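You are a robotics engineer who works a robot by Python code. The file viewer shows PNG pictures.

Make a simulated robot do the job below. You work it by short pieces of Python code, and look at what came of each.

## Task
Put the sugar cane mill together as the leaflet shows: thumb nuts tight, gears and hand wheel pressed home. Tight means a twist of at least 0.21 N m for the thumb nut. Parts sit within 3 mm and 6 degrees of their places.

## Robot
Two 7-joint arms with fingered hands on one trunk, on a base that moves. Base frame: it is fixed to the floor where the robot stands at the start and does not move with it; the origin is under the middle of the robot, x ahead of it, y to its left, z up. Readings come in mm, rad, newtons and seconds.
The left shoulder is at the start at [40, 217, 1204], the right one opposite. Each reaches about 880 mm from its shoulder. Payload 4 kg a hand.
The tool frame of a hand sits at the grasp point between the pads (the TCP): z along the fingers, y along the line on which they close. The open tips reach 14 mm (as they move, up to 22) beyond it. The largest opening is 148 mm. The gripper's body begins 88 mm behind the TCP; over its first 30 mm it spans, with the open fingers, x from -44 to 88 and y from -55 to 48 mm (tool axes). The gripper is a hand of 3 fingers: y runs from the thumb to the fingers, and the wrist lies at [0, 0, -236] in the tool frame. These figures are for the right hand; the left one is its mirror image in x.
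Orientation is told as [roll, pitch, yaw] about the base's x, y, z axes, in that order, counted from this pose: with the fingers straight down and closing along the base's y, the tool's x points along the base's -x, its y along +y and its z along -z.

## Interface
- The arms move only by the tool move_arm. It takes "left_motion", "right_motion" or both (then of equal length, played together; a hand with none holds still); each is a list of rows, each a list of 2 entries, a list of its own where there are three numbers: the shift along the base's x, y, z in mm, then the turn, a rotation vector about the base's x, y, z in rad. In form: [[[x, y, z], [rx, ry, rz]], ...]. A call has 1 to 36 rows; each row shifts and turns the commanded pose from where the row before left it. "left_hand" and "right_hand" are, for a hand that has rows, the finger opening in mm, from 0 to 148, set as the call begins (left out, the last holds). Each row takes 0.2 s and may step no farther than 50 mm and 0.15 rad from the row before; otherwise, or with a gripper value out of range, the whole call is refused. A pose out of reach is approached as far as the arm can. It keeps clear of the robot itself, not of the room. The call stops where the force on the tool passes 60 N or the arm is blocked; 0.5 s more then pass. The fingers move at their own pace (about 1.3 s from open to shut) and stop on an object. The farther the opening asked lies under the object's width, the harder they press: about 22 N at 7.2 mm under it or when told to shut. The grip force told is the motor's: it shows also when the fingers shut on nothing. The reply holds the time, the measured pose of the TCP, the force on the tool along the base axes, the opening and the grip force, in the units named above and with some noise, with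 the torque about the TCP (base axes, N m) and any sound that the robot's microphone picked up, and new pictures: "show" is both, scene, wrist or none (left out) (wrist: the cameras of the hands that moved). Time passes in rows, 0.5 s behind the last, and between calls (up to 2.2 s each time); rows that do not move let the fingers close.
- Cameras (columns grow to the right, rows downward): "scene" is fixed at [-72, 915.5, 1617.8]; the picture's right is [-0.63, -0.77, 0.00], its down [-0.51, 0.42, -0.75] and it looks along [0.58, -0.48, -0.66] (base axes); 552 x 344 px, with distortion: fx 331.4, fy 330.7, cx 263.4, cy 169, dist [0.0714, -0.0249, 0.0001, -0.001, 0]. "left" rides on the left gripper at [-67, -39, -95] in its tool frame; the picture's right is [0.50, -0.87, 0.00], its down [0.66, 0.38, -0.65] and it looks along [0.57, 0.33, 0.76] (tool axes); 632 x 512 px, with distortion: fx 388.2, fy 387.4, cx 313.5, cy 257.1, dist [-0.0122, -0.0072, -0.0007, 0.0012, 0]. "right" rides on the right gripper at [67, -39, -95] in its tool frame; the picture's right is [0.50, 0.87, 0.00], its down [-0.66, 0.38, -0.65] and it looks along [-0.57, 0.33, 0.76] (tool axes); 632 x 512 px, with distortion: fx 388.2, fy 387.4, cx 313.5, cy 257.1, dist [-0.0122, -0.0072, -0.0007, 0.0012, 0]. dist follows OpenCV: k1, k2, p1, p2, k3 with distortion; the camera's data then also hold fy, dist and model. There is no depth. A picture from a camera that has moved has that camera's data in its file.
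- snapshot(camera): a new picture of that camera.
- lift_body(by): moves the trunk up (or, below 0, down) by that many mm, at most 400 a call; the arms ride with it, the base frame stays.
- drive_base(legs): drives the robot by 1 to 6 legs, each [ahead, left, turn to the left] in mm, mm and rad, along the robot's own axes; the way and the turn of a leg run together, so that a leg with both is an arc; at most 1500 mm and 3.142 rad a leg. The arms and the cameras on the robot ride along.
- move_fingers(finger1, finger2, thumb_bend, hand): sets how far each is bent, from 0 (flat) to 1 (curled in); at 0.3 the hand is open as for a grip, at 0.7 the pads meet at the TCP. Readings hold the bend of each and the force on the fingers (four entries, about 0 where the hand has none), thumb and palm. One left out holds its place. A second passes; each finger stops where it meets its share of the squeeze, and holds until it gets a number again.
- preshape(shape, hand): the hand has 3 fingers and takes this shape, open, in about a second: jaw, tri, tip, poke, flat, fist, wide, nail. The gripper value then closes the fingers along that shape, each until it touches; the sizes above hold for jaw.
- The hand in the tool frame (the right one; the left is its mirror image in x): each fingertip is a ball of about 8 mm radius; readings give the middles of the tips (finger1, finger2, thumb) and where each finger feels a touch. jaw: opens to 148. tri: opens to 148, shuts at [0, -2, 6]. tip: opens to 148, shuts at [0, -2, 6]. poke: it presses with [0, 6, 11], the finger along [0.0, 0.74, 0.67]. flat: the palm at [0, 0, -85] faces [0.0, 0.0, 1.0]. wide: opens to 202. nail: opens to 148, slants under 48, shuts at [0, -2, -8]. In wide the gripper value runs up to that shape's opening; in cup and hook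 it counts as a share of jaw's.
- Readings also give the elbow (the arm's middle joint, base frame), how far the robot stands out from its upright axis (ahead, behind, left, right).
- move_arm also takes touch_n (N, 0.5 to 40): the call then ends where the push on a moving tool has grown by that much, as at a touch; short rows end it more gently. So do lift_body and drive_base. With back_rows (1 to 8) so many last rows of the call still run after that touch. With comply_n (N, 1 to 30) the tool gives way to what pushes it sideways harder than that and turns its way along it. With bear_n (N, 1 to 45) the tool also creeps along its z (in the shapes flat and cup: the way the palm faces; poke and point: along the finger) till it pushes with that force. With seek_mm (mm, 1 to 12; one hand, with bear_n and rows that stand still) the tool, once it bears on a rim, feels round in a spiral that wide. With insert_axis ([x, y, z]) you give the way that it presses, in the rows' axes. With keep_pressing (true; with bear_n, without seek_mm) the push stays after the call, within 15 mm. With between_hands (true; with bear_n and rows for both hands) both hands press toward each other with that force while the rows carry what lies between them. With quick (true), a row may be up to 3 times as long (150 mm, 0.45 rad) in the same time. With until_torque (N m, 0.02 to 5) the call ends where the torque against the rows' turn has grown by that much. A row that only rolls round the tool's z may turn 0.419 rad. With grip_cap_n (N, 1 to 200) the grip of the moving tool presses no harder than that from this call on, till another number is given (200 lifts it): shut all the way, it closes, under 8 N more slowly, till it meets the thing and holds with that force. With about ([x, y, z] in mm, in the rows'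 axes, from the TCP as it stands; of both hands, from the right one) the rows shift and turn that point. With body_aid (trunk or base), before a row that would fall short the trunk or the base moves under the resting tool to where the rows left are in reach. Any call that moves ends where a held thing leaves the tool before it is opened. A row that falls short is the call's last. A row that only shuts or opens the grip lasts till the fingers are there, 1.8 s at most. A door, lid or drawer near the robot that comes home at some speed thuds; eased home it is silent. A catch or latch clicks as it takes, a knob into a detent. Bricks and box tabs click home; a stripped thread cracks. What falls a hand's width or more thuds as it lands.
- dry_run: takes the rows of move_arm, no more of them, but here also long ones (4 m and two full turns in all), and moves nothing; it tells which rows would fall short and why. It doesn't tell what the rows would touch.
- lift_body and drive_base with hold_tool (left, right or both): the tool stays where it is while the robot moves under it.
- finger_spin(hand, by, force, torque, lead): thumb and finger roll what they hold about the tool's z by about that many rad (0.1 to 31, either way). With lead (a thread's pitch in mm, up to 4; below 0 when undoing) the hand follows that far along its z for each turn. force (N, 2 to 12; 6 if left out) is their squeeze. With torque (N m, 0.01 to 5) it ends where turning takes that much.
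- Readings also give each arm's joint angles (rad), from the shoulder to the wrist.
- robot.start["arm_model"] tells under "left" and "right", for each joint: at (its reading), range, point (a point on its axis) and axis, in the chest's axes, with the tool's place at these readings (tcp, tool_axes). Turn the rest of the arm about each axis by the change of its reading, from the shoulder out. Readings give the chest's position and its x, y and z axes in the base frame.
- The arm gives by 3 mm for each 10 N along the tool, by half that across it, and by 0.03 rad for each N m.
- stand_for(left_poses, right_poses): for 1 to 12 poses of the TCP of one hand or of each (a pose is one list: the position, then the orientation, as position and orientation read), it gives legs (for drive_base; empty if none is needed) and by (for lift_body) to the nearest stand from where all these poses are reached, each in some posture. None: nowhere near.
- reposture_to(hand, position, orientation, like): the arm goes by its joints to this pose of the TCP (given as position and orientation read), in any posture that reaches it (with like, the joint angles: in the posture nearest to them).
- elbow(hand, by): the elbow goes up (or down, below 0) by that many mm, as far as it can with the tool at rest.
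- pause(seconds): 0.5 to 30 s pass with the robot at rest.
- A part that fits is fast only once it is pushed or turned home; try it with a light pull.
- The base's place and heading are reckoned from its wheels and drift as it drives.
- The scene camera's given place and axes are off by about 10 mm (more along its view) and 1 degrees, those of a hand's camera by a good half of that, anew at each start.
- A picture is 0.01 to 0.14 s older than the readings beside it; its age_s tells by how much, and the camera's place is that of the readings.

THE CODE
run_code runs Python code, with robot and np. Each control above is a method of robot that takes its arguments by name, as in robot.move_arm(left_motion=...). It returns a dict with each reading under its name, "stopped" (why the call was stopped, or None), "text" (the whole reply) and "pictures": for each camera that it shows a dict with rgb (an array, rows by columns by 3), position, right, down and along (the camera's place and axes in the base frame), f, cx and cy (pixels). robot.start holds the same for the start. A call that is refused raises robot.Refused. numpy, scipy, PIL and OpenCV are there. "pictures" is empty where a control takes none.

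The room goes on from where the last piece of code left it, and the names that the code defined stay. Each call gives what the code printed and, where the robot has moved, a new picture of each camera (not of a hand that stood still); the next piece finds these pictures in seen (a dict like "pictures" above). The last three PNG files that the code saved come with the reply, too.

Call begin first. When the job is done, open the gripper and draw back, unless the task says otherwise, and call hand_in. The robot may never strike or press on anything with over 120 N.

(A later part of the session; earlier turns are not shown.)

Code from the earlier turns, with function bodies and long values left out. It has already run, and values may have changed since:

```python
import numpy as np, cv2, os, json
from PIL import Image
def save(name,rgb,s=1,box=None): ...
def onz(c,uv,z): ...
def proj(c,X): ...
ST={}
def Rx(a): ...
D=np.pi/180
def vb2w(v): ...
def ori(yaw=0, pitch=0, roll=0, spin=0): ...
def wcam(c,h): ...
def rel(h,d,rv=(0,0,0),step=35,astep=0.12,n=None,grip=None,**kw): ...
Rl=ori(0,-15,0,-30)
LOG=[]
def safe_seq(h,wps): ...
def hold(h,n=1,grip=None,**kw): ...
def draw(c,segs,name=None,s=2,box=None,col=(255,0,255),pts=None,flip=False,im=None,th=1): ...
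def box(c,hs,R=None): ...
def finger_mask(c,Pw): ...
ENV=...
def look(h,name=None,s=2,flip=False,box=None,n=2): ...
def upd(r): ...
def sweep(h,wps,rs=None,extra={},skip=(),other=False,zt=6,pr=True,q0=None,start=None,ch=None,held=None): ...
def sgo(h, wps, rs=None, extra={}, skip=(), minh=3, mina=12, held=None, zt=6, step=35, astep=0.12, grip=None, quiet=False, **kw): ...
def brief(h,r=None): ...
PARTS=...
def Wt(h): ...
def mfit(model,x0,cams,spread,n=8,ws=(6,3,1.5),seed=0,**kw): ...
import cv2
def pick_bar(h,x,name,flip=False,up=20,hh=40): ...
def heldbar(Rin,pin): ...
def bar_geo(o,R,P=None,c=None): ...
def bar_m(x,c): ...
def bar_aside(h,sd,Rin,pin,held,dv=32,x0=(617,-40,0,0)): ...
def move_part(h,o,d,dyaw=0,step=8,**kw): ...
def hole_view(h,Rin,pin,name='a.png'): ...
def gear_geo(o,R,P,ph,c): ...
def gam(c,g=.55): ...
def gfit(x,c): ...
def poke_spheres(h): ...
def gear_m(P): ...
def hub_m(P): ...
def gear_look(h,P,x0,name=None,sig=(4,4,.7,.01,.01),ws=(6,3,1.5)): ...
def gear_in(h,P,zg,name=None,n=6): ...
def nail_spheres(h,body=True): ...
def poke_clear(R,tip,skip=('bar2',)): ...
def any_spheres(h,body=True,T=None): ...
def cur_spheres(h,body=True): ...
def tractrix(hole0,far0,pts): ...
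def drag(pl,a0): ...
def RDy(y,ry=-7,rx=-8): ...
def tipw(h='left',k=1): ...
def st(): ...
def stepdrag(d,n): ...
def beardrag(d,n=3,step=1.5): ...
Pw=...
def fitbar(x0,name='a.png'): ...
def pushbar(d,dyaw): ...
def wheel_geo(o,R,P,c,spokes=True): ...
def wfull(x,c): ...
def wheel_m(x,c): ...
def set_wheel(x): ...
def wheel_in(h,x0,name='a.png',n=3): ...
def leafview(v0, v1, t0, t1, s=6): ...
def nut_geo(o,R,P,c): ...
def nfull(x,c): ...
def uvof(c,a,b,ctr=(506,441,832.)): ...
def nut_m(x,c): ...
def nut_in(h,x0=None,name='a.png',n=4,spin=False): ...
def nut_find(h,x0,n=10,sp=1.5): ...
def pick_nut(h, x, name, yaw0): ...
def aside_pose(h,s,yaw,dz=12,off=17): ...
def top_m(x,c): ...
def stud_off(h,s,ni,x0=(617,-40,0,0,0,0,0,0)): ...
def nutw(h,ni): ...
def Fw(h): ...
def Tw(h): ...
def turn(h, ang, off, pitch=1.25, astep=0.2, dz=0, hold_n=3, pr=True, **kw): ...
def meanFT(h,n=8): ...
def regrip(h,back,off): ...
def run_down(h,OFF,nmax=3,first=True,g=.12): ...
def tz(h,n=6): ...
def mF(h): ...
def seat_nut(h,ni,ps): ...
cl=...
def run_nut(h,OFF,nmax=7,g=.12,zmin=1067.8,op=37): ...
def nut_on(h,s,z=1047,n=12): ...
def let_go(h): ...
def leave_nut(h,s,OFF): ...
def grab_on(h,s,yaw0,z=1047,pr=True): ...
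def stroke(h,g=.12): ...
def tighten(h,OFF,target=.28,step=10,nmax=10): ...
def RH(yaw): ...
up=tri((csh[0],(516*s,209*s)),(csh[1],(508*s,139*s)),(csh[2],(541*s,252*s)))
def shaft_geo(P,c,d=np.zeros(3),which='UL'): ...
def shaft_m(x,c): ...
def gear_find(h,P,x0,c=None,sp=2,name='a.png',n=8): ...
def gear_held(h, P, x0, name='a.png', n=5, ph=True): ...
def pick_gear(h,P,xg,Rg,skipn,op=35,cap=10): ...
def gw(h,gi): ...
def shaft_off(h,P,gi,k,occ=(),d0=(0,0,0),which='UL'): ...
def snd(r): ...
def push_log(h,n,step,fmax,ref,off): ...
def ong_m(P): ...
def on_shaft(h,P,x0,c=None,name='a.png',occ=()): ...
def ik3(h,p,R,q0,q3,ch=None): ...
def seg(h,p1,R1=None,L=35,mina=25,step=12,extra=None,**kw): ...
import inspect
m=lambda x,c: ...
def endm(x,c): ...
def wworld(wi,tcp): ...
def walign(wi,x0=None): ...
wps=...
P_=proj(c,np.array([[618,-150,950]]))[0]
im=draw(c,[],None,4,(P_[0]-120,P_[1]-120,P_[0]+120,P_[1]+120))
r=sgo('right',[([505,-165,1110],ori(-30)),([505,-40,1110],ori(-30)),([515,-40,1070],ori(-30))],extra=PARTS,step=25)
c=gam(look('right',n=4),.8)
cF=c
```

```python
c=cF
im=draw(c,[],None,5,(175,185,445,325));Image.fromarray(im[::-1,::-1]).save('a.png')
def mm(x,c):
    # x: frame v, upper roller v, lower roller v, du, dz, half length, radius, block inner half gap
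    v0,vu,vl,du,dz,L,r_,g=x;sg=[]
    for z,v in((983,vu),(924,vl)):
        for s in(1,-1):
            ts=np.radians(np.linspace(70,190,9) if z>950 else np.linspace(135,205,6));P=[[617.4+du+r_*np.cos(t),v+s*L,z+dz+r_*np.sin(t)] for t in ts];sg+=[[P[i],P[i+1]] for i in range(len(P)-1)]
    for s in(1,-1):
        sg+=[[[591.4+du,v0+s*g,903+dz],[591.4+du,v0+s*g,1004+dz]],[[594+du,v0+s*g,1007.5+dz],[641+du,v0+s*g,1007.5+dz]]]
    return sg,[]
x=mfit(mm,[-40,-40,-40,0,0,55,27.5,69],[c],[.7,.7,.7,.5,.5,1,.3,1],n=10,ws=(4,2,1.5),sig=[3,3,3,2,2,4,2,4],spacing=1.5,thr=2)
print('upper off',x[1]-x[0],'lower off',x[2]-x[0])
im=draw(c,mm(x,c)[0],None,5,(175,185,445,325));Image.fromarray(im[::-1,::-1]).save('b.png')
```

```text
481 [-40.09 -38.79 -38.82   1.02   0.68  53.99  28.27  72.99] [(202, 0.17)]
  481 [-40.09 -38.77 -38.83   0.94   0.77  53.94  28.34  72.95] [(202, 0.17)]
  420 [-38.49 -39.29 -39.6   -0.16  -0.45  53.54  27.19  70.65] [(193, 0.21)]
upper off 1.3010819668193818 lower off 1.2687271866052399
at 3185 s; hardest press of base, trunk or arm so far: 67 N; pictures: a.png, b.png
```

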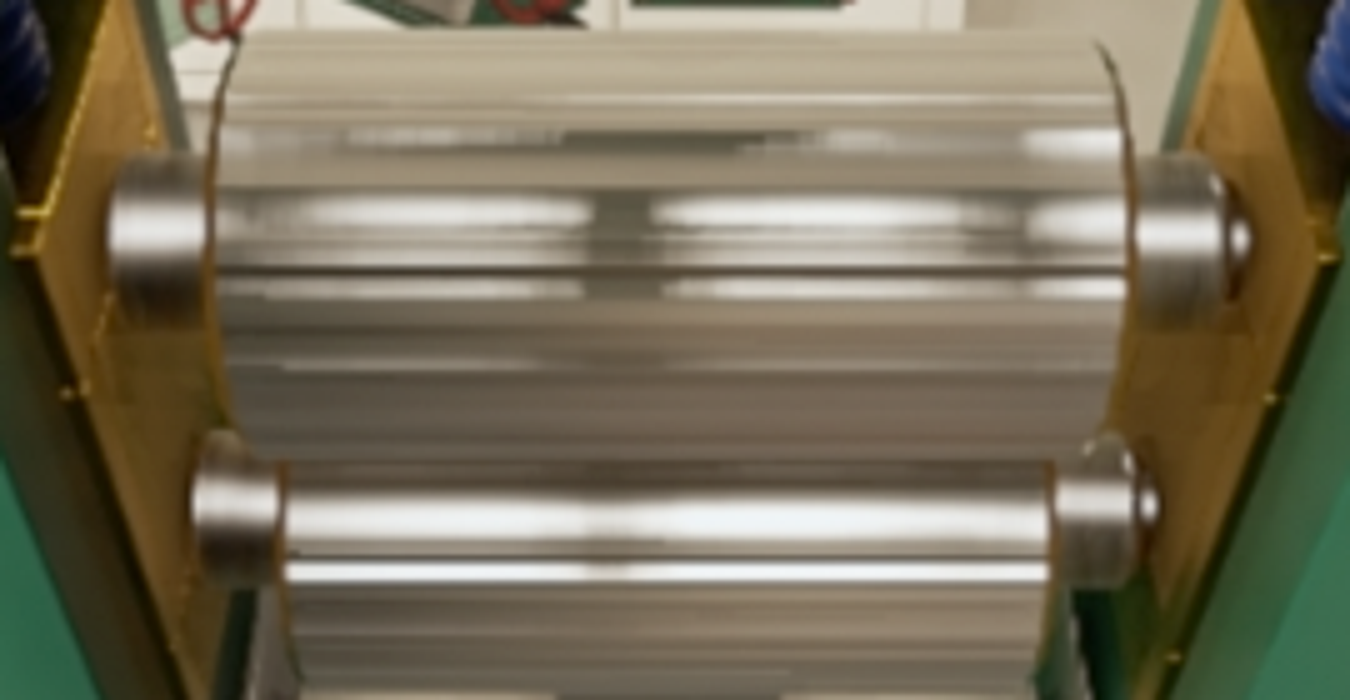

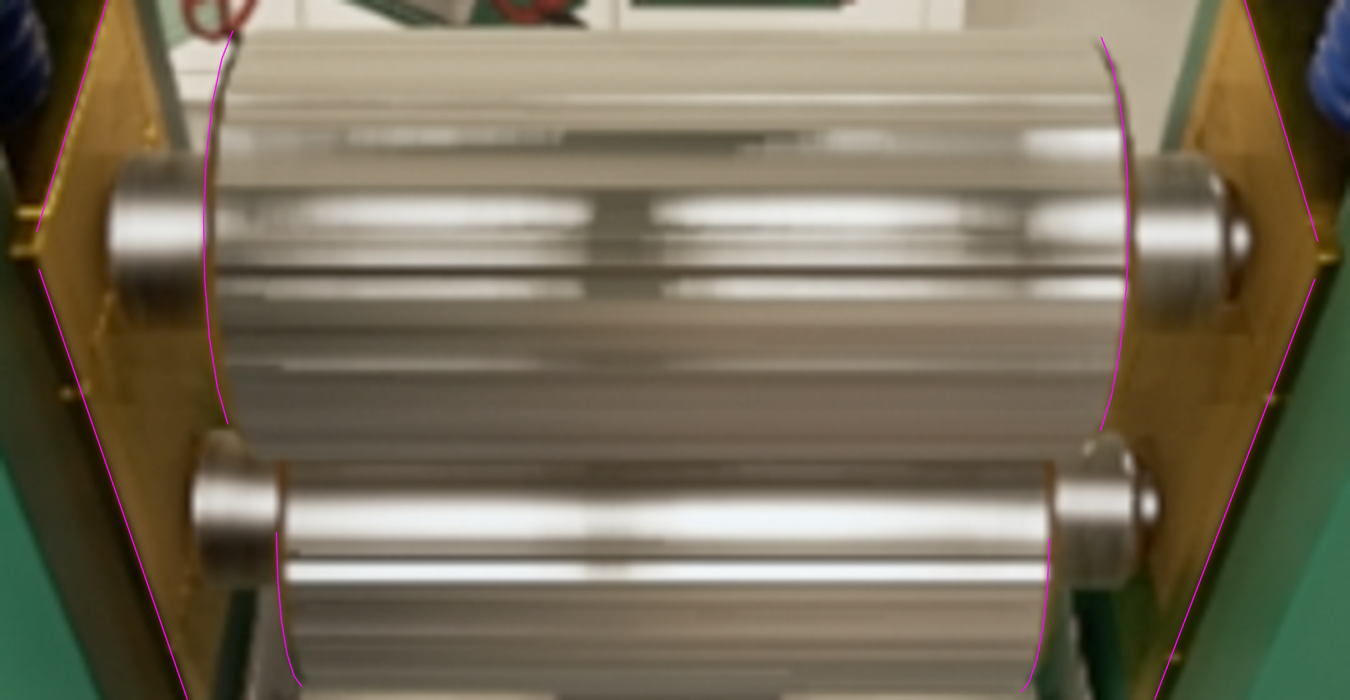

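```python
def bp(u,v,z):
    uv=np.array([631-((u+.5)/2-.5),511-((v+.5)/2-.5)]);return onz(c,uv,z)
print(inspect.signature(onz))
for nm,a,b,z in(('nutF',(260,316),(1038,320),1067),('nutR',(339,173),(956,178),1067),('bolts',(381,852),(899,856),839),('plate',(346,887),(936,893),835),('pan',(450,797),(832,800),872)):
    A=np.ravel(bp(*a,z));B=np.ravel(bp(*b,z));print(nm,A.round(1),B.round(1),'mid v %.2f'%((A[1]+B[1])/2))
wps=[([515,-40,1130],ori(-30)),([600,-200,1150],ori(-30)),([700,-215,1100],ori(0)),([745,-150,1020],ori(0))]
print(sweep('right',wps,extra=PARTS,other=True));print(safe_seq('right',wps))
```

```text
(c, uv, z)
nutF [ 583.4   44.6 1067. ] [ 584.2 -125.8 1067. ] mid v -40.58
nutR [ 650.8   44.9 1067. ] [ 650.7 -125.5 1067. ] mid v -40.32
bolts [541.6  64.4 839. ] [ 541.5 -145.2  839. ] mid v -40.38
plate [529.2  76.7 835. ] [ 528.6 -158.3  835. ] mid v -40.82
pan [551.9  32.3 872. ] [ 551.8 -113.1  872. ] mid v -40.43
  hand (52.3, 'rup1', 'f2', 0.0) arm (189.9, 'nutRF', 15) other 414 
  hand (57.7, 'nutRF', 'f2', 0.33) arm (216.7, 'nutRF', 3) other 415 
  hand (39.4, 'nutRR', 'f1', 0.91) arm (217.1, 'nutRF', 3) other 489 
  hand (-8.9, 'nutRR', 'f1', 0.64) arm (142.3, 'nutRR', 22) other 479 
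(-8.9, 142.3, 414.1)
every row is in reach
at 3185 s; hardest press of base, trunk or arm so far: 67 N; pictures: scene
```

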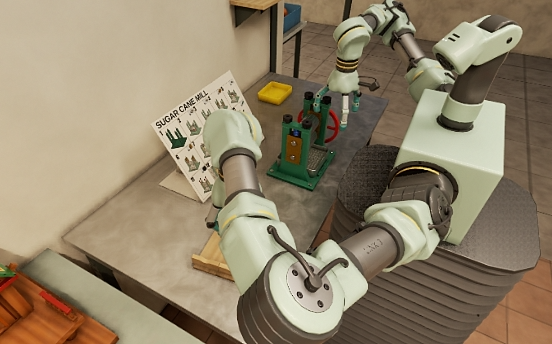

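```python
print(len(LOG),ENV['leaf'])
Pp=np.array([[848,-72,868.]])
cand=[]
for i,cc in enumerate(LOG):
    try:
        if cc['rgb'].shape[1]!=632: continue
        d=Pp[0]-cc['position'];uv=proj(cc,Pp)[0]
        Rc=cc.get('along')
        if np.dot(d,cc['along'])>0 and 60<uv[0]<570 and 50<uv[1]<460 and not finger_mask(cc,Pp)[0]: cand.append((round(np.linalg.norm(d)),i,uv.round()))
    except Exception as ex: pass
cand.sort(key=lambda a:a[0]);print(cand[:20])
ims=[]
for d,i,uv in cand[:40:5]:
    ims.append(draw(LOG[i],[],None,2,(uv[0]-85,uv[1]-85,uv[0]+85,uv[1]+85))[::-1,::-1])
Image.fromarray(np.vstack([np.hstack(ims[:4]),np.hstack(ims[4:8])])).save('a.png')
```

```text
361 (array([894.5,  95. , 953. ]), array([  2., 211., 150.]), array([[ 0.866,  0.   ,  0.5  ],
       [ 0.   ,  1.   ,  0.   ],
       [-0.5  ,  0.   ,  0.866]]))
[(413, 0, array([117.,  85.]))]
Traceback (most recent call last):
  File "code420", line 15, in <module>
    Image.fromarray(np.vstack([np.hstack(ims[:4]),np.hstack(ims[4:8])])).save('a.png')
                                                  ~~~~~~~~~^^^^^^^^^^
ValueError: need at least one array to concatenate
at 3185 s; hardest press of base, trunk or arm so far: 67 N; pictures: none, as the robot has not moved
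```

```python
r=sgo('right',[([515,-40,1130],ori(-30))],extra=PARTS,step=25,quiet=True);r=hold('right',5,50,quiet=True)
wps=[([580,-230,1150],ori(-20)),([760,-240,1110],ori(15)),([785,-175,965],ori(15))]
print(sweep('right',wps,extra=PARTS,other=True));print(safe_seq('right',wps))
```

```text
hand (54.8, 'nutRF', 'f2', 0.35) arm (215.8, 'nutRF', 3) other 420 
  hand (87.7, 'nutRR', 'f1', 0.56) arm (165.0, 'shelf', 22) other 478 
  hand (21.4, 'wheelM', 'f1', 1.0) arm (114.8, 'nutRR', 17) other 476 
(21.4, 114.8, 420.3)
every row is in reach
at 3189 s; hardest press of base, trunk or arm so far: 67 N; pictures: scene, right
```

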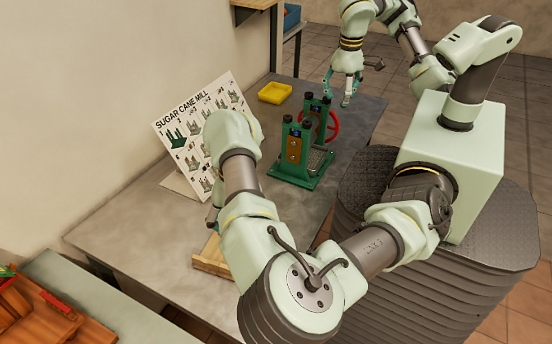

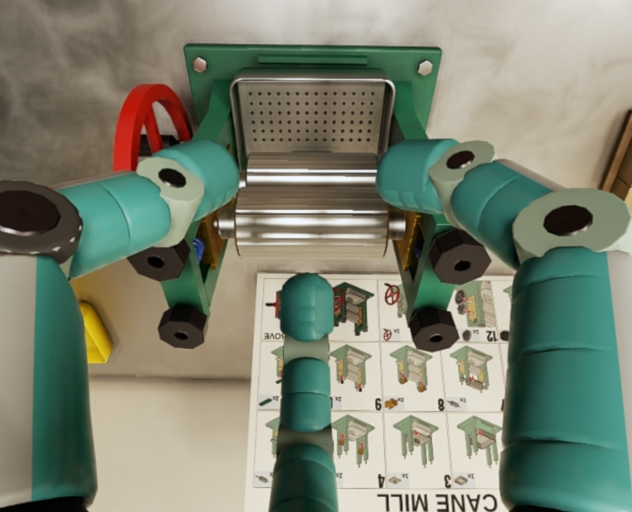

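```python
wps=[([580,-230,1150],ori(-20)),([760,-240,1110],ori(15)),([790,-200,985],ori(15))]
r=sgo('right',wps,extra=PARTS,step=25,minh=25,mina=40)
c=look('right',n=5)
# rectify the leaflet's lower right corner
cl,_,Rl=ENV['leaf'];up=Rl[:,2];rt=-Rl[:,1]
A,B=np.meshgrid(np.arange(30,215,.16),np.arange(-45,-150,-.16))
Pw=cl+A[...,None]*rt+B[...,None]*up-Rl[:,0]*1
uv=proj(c,Pw.reshape(-1,3)).reshape(*A.shape,2).astype(np.float32)
Image.fromarray(cv2.remap(c['rgb'],uv[...,0],uv[...,1],cv2.INTER_CUBIC)).save('a.png')
```

```text
r t=3194 p=[ 789.8 -200.2  985.1] o=[-0.1 -0.1 15. ] F=[ 0.8 -0.1 -0.1] T=[-0.    0.02  0.02] gap=50.1 gf=0.1 ff=[0.  0.  0.1 0. ] q=[ 1.87  0.74 -1.92  1.2  -1.89  1.83  1.16]
Traceback (most recent call last):
  File "code422", line 3, in <module>
    c=look('right',n=5)
  File "code36", line 45, in look
    cs=[snap(h) for i in range(n)];c=cs[-1];c['rgb']=np.mean([x['rgb'] for x in cs],0).round().astype(np.uint8)
        ~~~~^^^
  File "code36", line 37, in snap
    r=robot.snapshot(camera=h);upd(r);c=wcam(r['pictures'][h],h)
                                        ~~~~^^^^^^^^^^^^^^^^^^^^
  File "code5", line 18, in wcam
    d=dict(c);R=Rz(-WF['th'])@Rc(c);p=b2w(c['position'])
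                              ~~^^^
TypeError: 'numpy.ndarray' object is not callable
at 3195 s; hardest press of base, trunk or arm so far: 67 N; pictures: scene, right
```

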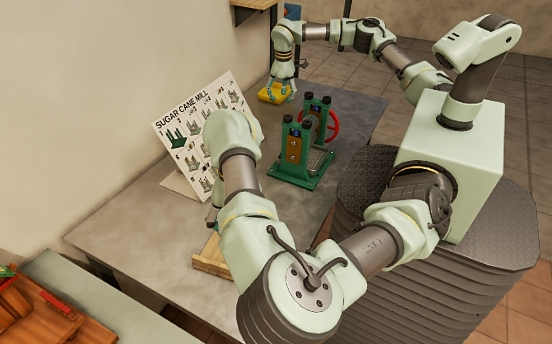

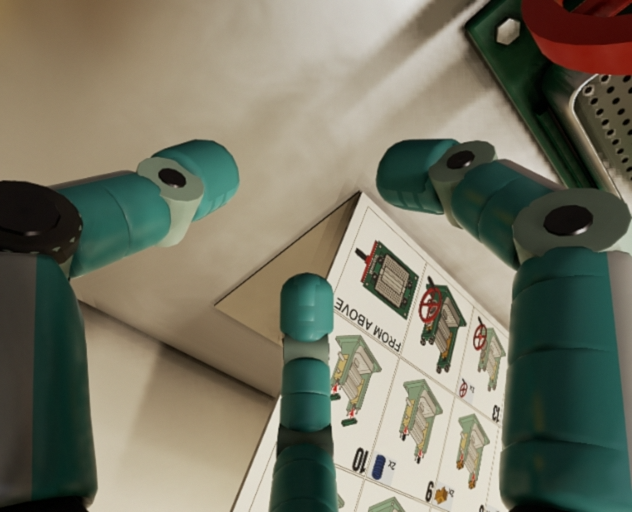

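```python
def Rc(c): return np.array([c['right'],c['down'],c['along']],float).T
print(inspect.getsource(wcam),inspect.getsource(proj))
c=look('right',n=5)
cl,_,Rl=ENV['leaf'];up_=Rl[:,2];rt_=-Rl[:,1]
A_,B_=np.meshgrid(np.arange(30,215,.16),np.arange(-45,-150,-.16))
Pw=cl+A_[...,None]*rt_+B_[...,None]*up_-Rl[:,0]*1
uv=proj(c,Pw.reshape(-1,3)).reshape(*A_.shape,2).astype(np.float32)
Image.fromarray(cv2.remap(c['rgb'],uv[...,0],uv[...,1],cv2.INTER_CUBIC)).save('a.png')
# the same panels from the closest earlier pictures
Pp=np.array([[848,-72,868.]]);cand=[]
for i,cc in enumerate(LOG):
    if cc['rgb'].shape[1]!=632: continue
    d=Pp[0]-cc['position'];u_=proj(cc,Pp)[0]
    if np.dot(d,cc['along'])>0 and 60<u_[0]<570 and 50<u_[1]<460: cand.append((round(np.linalg.norm(d)),i))
print(sorted(cand)[:8])
```

```text
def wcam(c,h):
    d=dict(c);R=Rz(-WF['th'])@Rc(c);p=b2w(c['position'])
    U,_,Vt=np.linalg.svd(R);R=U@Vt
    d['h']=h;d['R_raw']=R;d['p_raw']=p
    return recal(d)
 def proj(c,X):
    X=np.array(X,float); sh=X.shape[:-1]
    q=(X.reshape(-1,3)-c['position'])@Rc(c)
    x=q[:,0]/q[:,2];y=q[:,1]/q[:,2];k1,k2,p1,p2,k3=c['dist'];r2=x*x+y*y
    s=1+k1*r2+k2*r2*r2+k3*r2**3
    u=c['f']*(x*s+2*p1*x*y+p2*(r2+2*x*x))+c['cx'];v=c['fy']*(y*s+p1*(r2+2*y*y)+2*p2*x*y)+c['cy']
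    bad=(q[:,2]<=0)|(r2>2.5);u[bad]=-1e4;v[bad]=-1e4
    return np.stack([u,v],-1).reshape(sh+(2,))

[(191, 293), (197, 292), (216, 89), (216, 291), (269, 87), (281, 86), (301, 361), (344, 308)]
at 3195 s; hardest press of base, trunk or arm so far: 67 N; pictures: a.png
```

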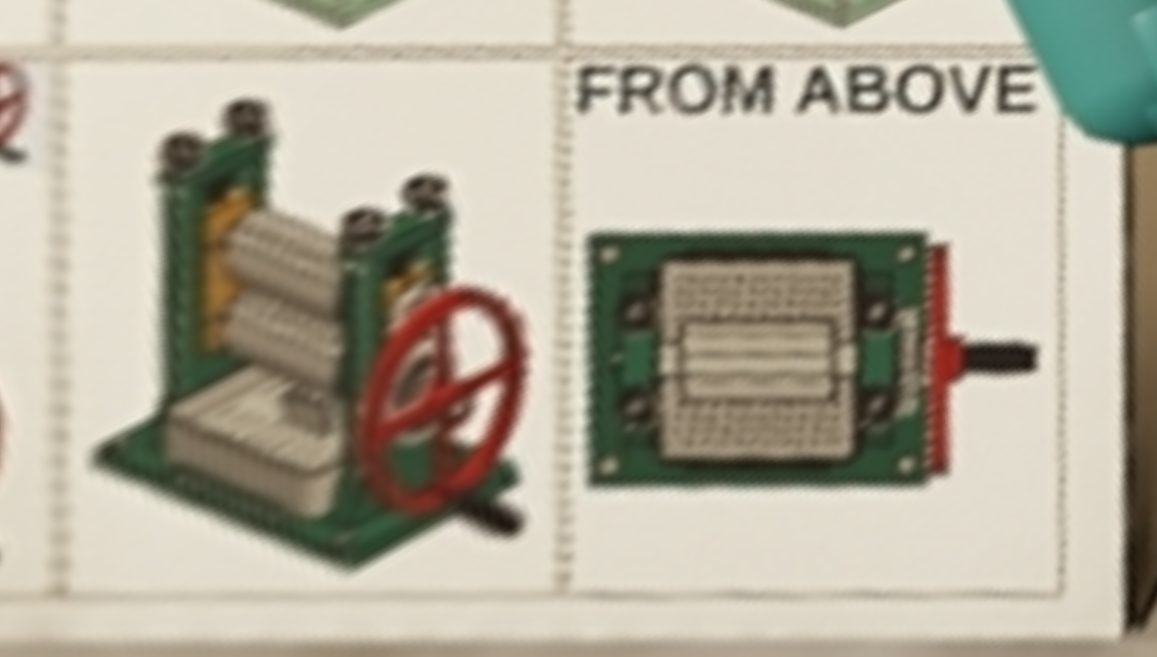

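```python
r=sgo('right',[([760,-240,1110],ori(15)),([600,-330,1140],ori(-20)),([520,-360,1150],ori(-20))],extra=PARTS,step=25,minh=25,mina=40)
r=hold('right',5,120,quiet=True);brief('right',r)
print(sweep('left',[([500,540,1160],None)],extra=PARTS,other=True),safe_seq('left',[([500,540,1160],None)]))
r=sgo('left',[([500,540,1160],None)],extra=PARTS,step=25,minh=25,mina=40)
r=hold('left',5,120,quiet=True);brief('left',r)
r=upd(robot.pause(seconds=5));print(snd(r))
s0=robot.start['pictures']['scene']['rgb'];s1=np.mean([robot.snapshot(camera='scene')['pictures']['scene']['rgb'] for i in range(3)],0).astype(np.uint8)
im=np.vstack([s0,s1]);Image.fromarray(im).resize((im.shape[1]*2,im.shape[0]*2),Image.BICUBIC).save('a.png')
```

```text
r t=3199 p=[ 519.9 -360.1 1149.6] o=[ -0.3   0.  -19.9] F=[-0.2 -0.6  0.1] T=[-0.03  0.03  0.02] gap=50.1 gf=0.0 ff=[0.1 0.  0.  0. ] q=[ 2.99  1.35 -2.46  1.75 -2.45  2.78  1.05]
r t=3202 p=[ 519.5 -360.1 1149.3] o=[ -0.3   0.  -19.9] F=[ 0.5 -0.6  0.3] T=[-0.01 -0.01  0.  ] gap=117.9 gf=0.0 ff=[0.  0.  0.  0.1] q=[ 2.99  1.35 -2.45  1.75 -2.47  2.8   1.04]
  hand (151.4, 'sidetable', 'th', 0.0) arm (195.7, 'sidetable', 8) other 514 
(151.4, 195.7, 513.9) every row is in reach
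l t=3204 p=[ 500.7  540.5 1160.2] o=[  0.2   0.2 139.8] F=[ 0.2 -0.4  0.8] T=[ 0.02 -0.01  0.02] gap=44.3 gf=0.0 ff=[0.2 0.  0.  0. ] q=[ 2.76  1.25 -2.12  2.04 -1.98  2.51  0.67]
l t=3206 p=[ 500.7  540.5 1160.2] o=[  0.2   0.2 139.8] F=[ 0.2 -0.4 -0.4] T=[0.   0.   0.03] gap=116.9 gf=0.0 ff=[0.1 0.  0.  0. ] q=[ 2.76  1.25 -2.12  2.04 -1.98  2.51  0.67]
[]
at 3211 s; hardest press of base, trunk or arm so far: 67 N; pictures: scene, right, left, a.png
```

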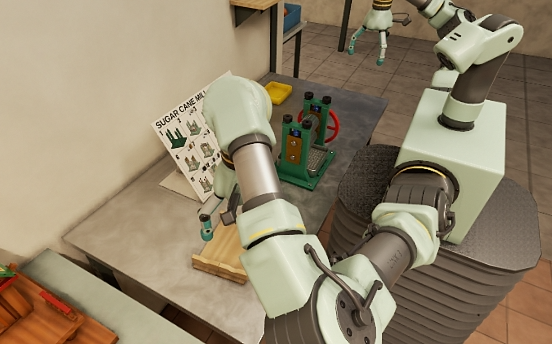

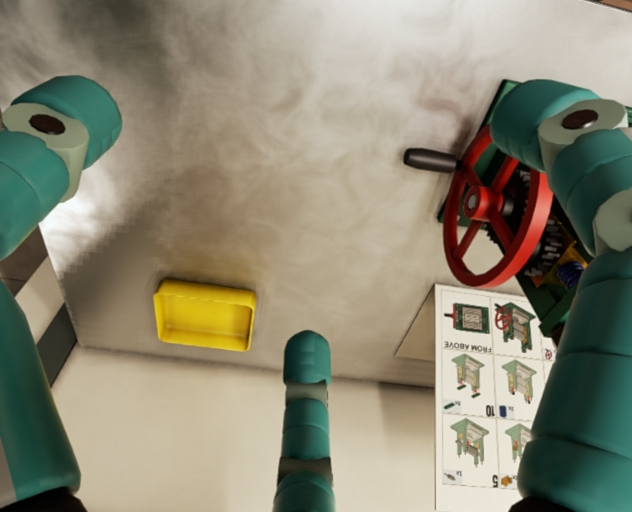

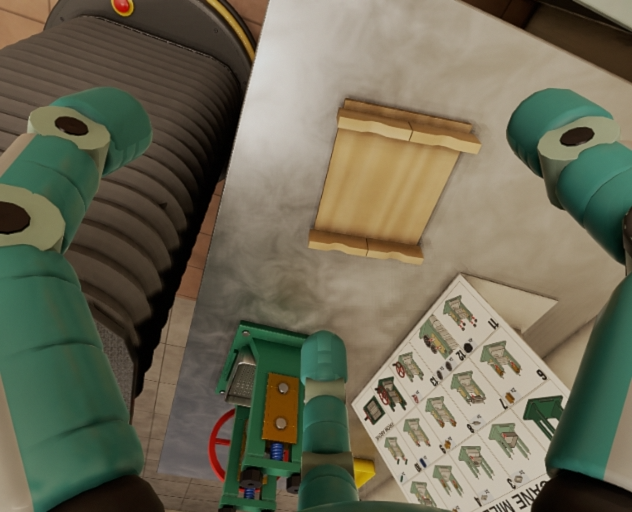

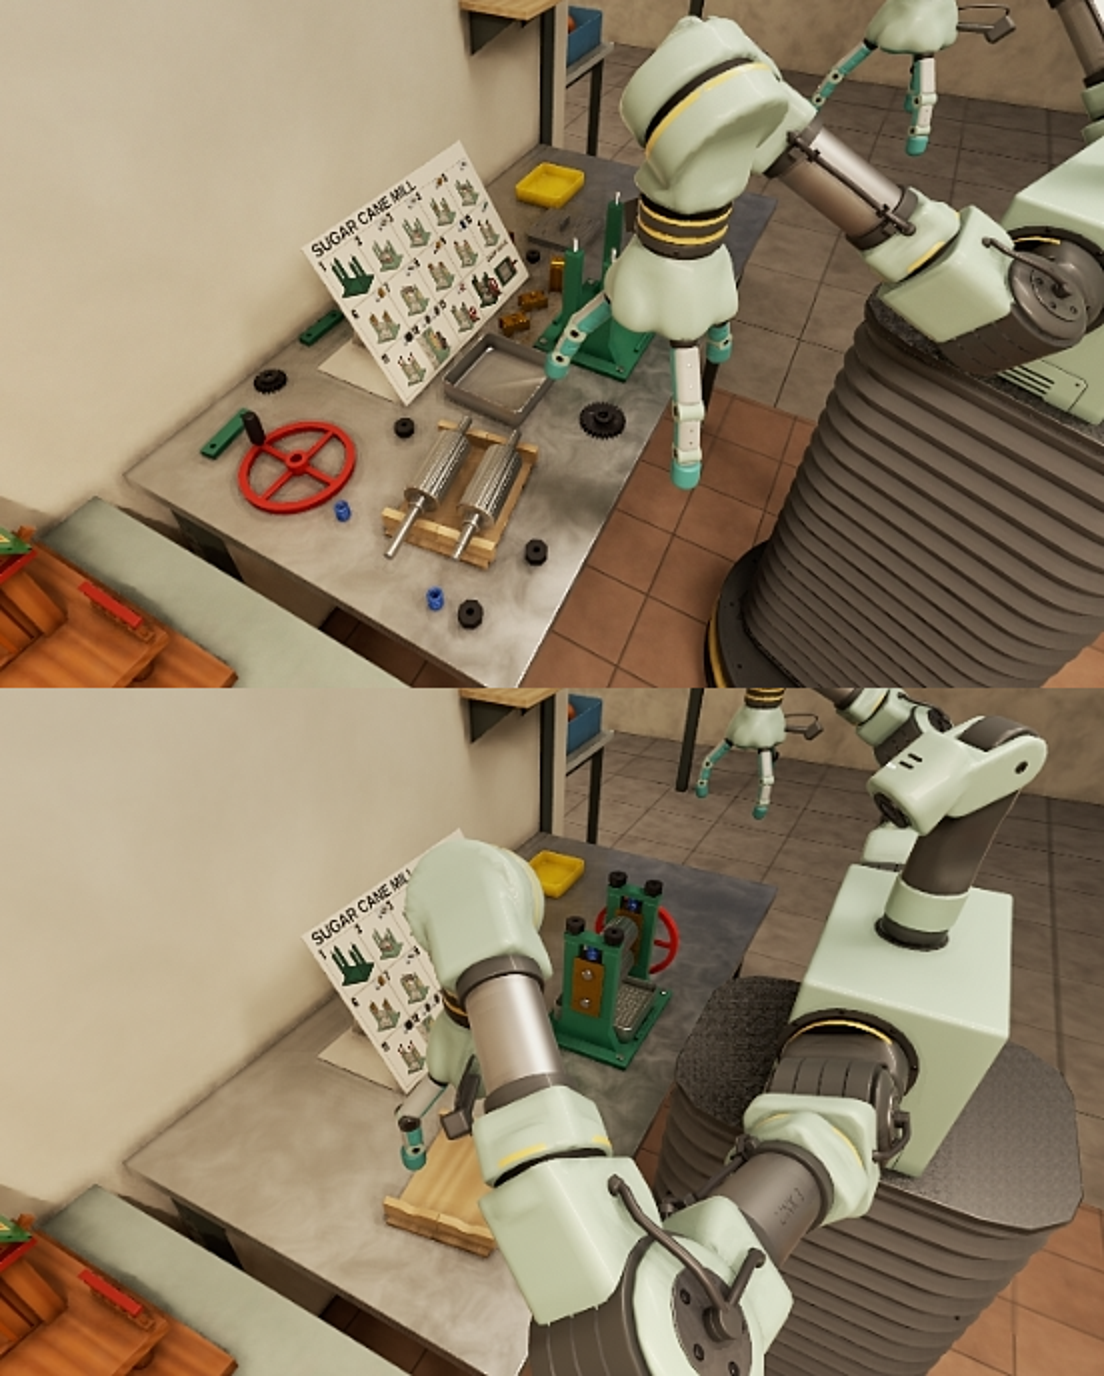

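Request:
hand_in()

```text
Handed in.
```

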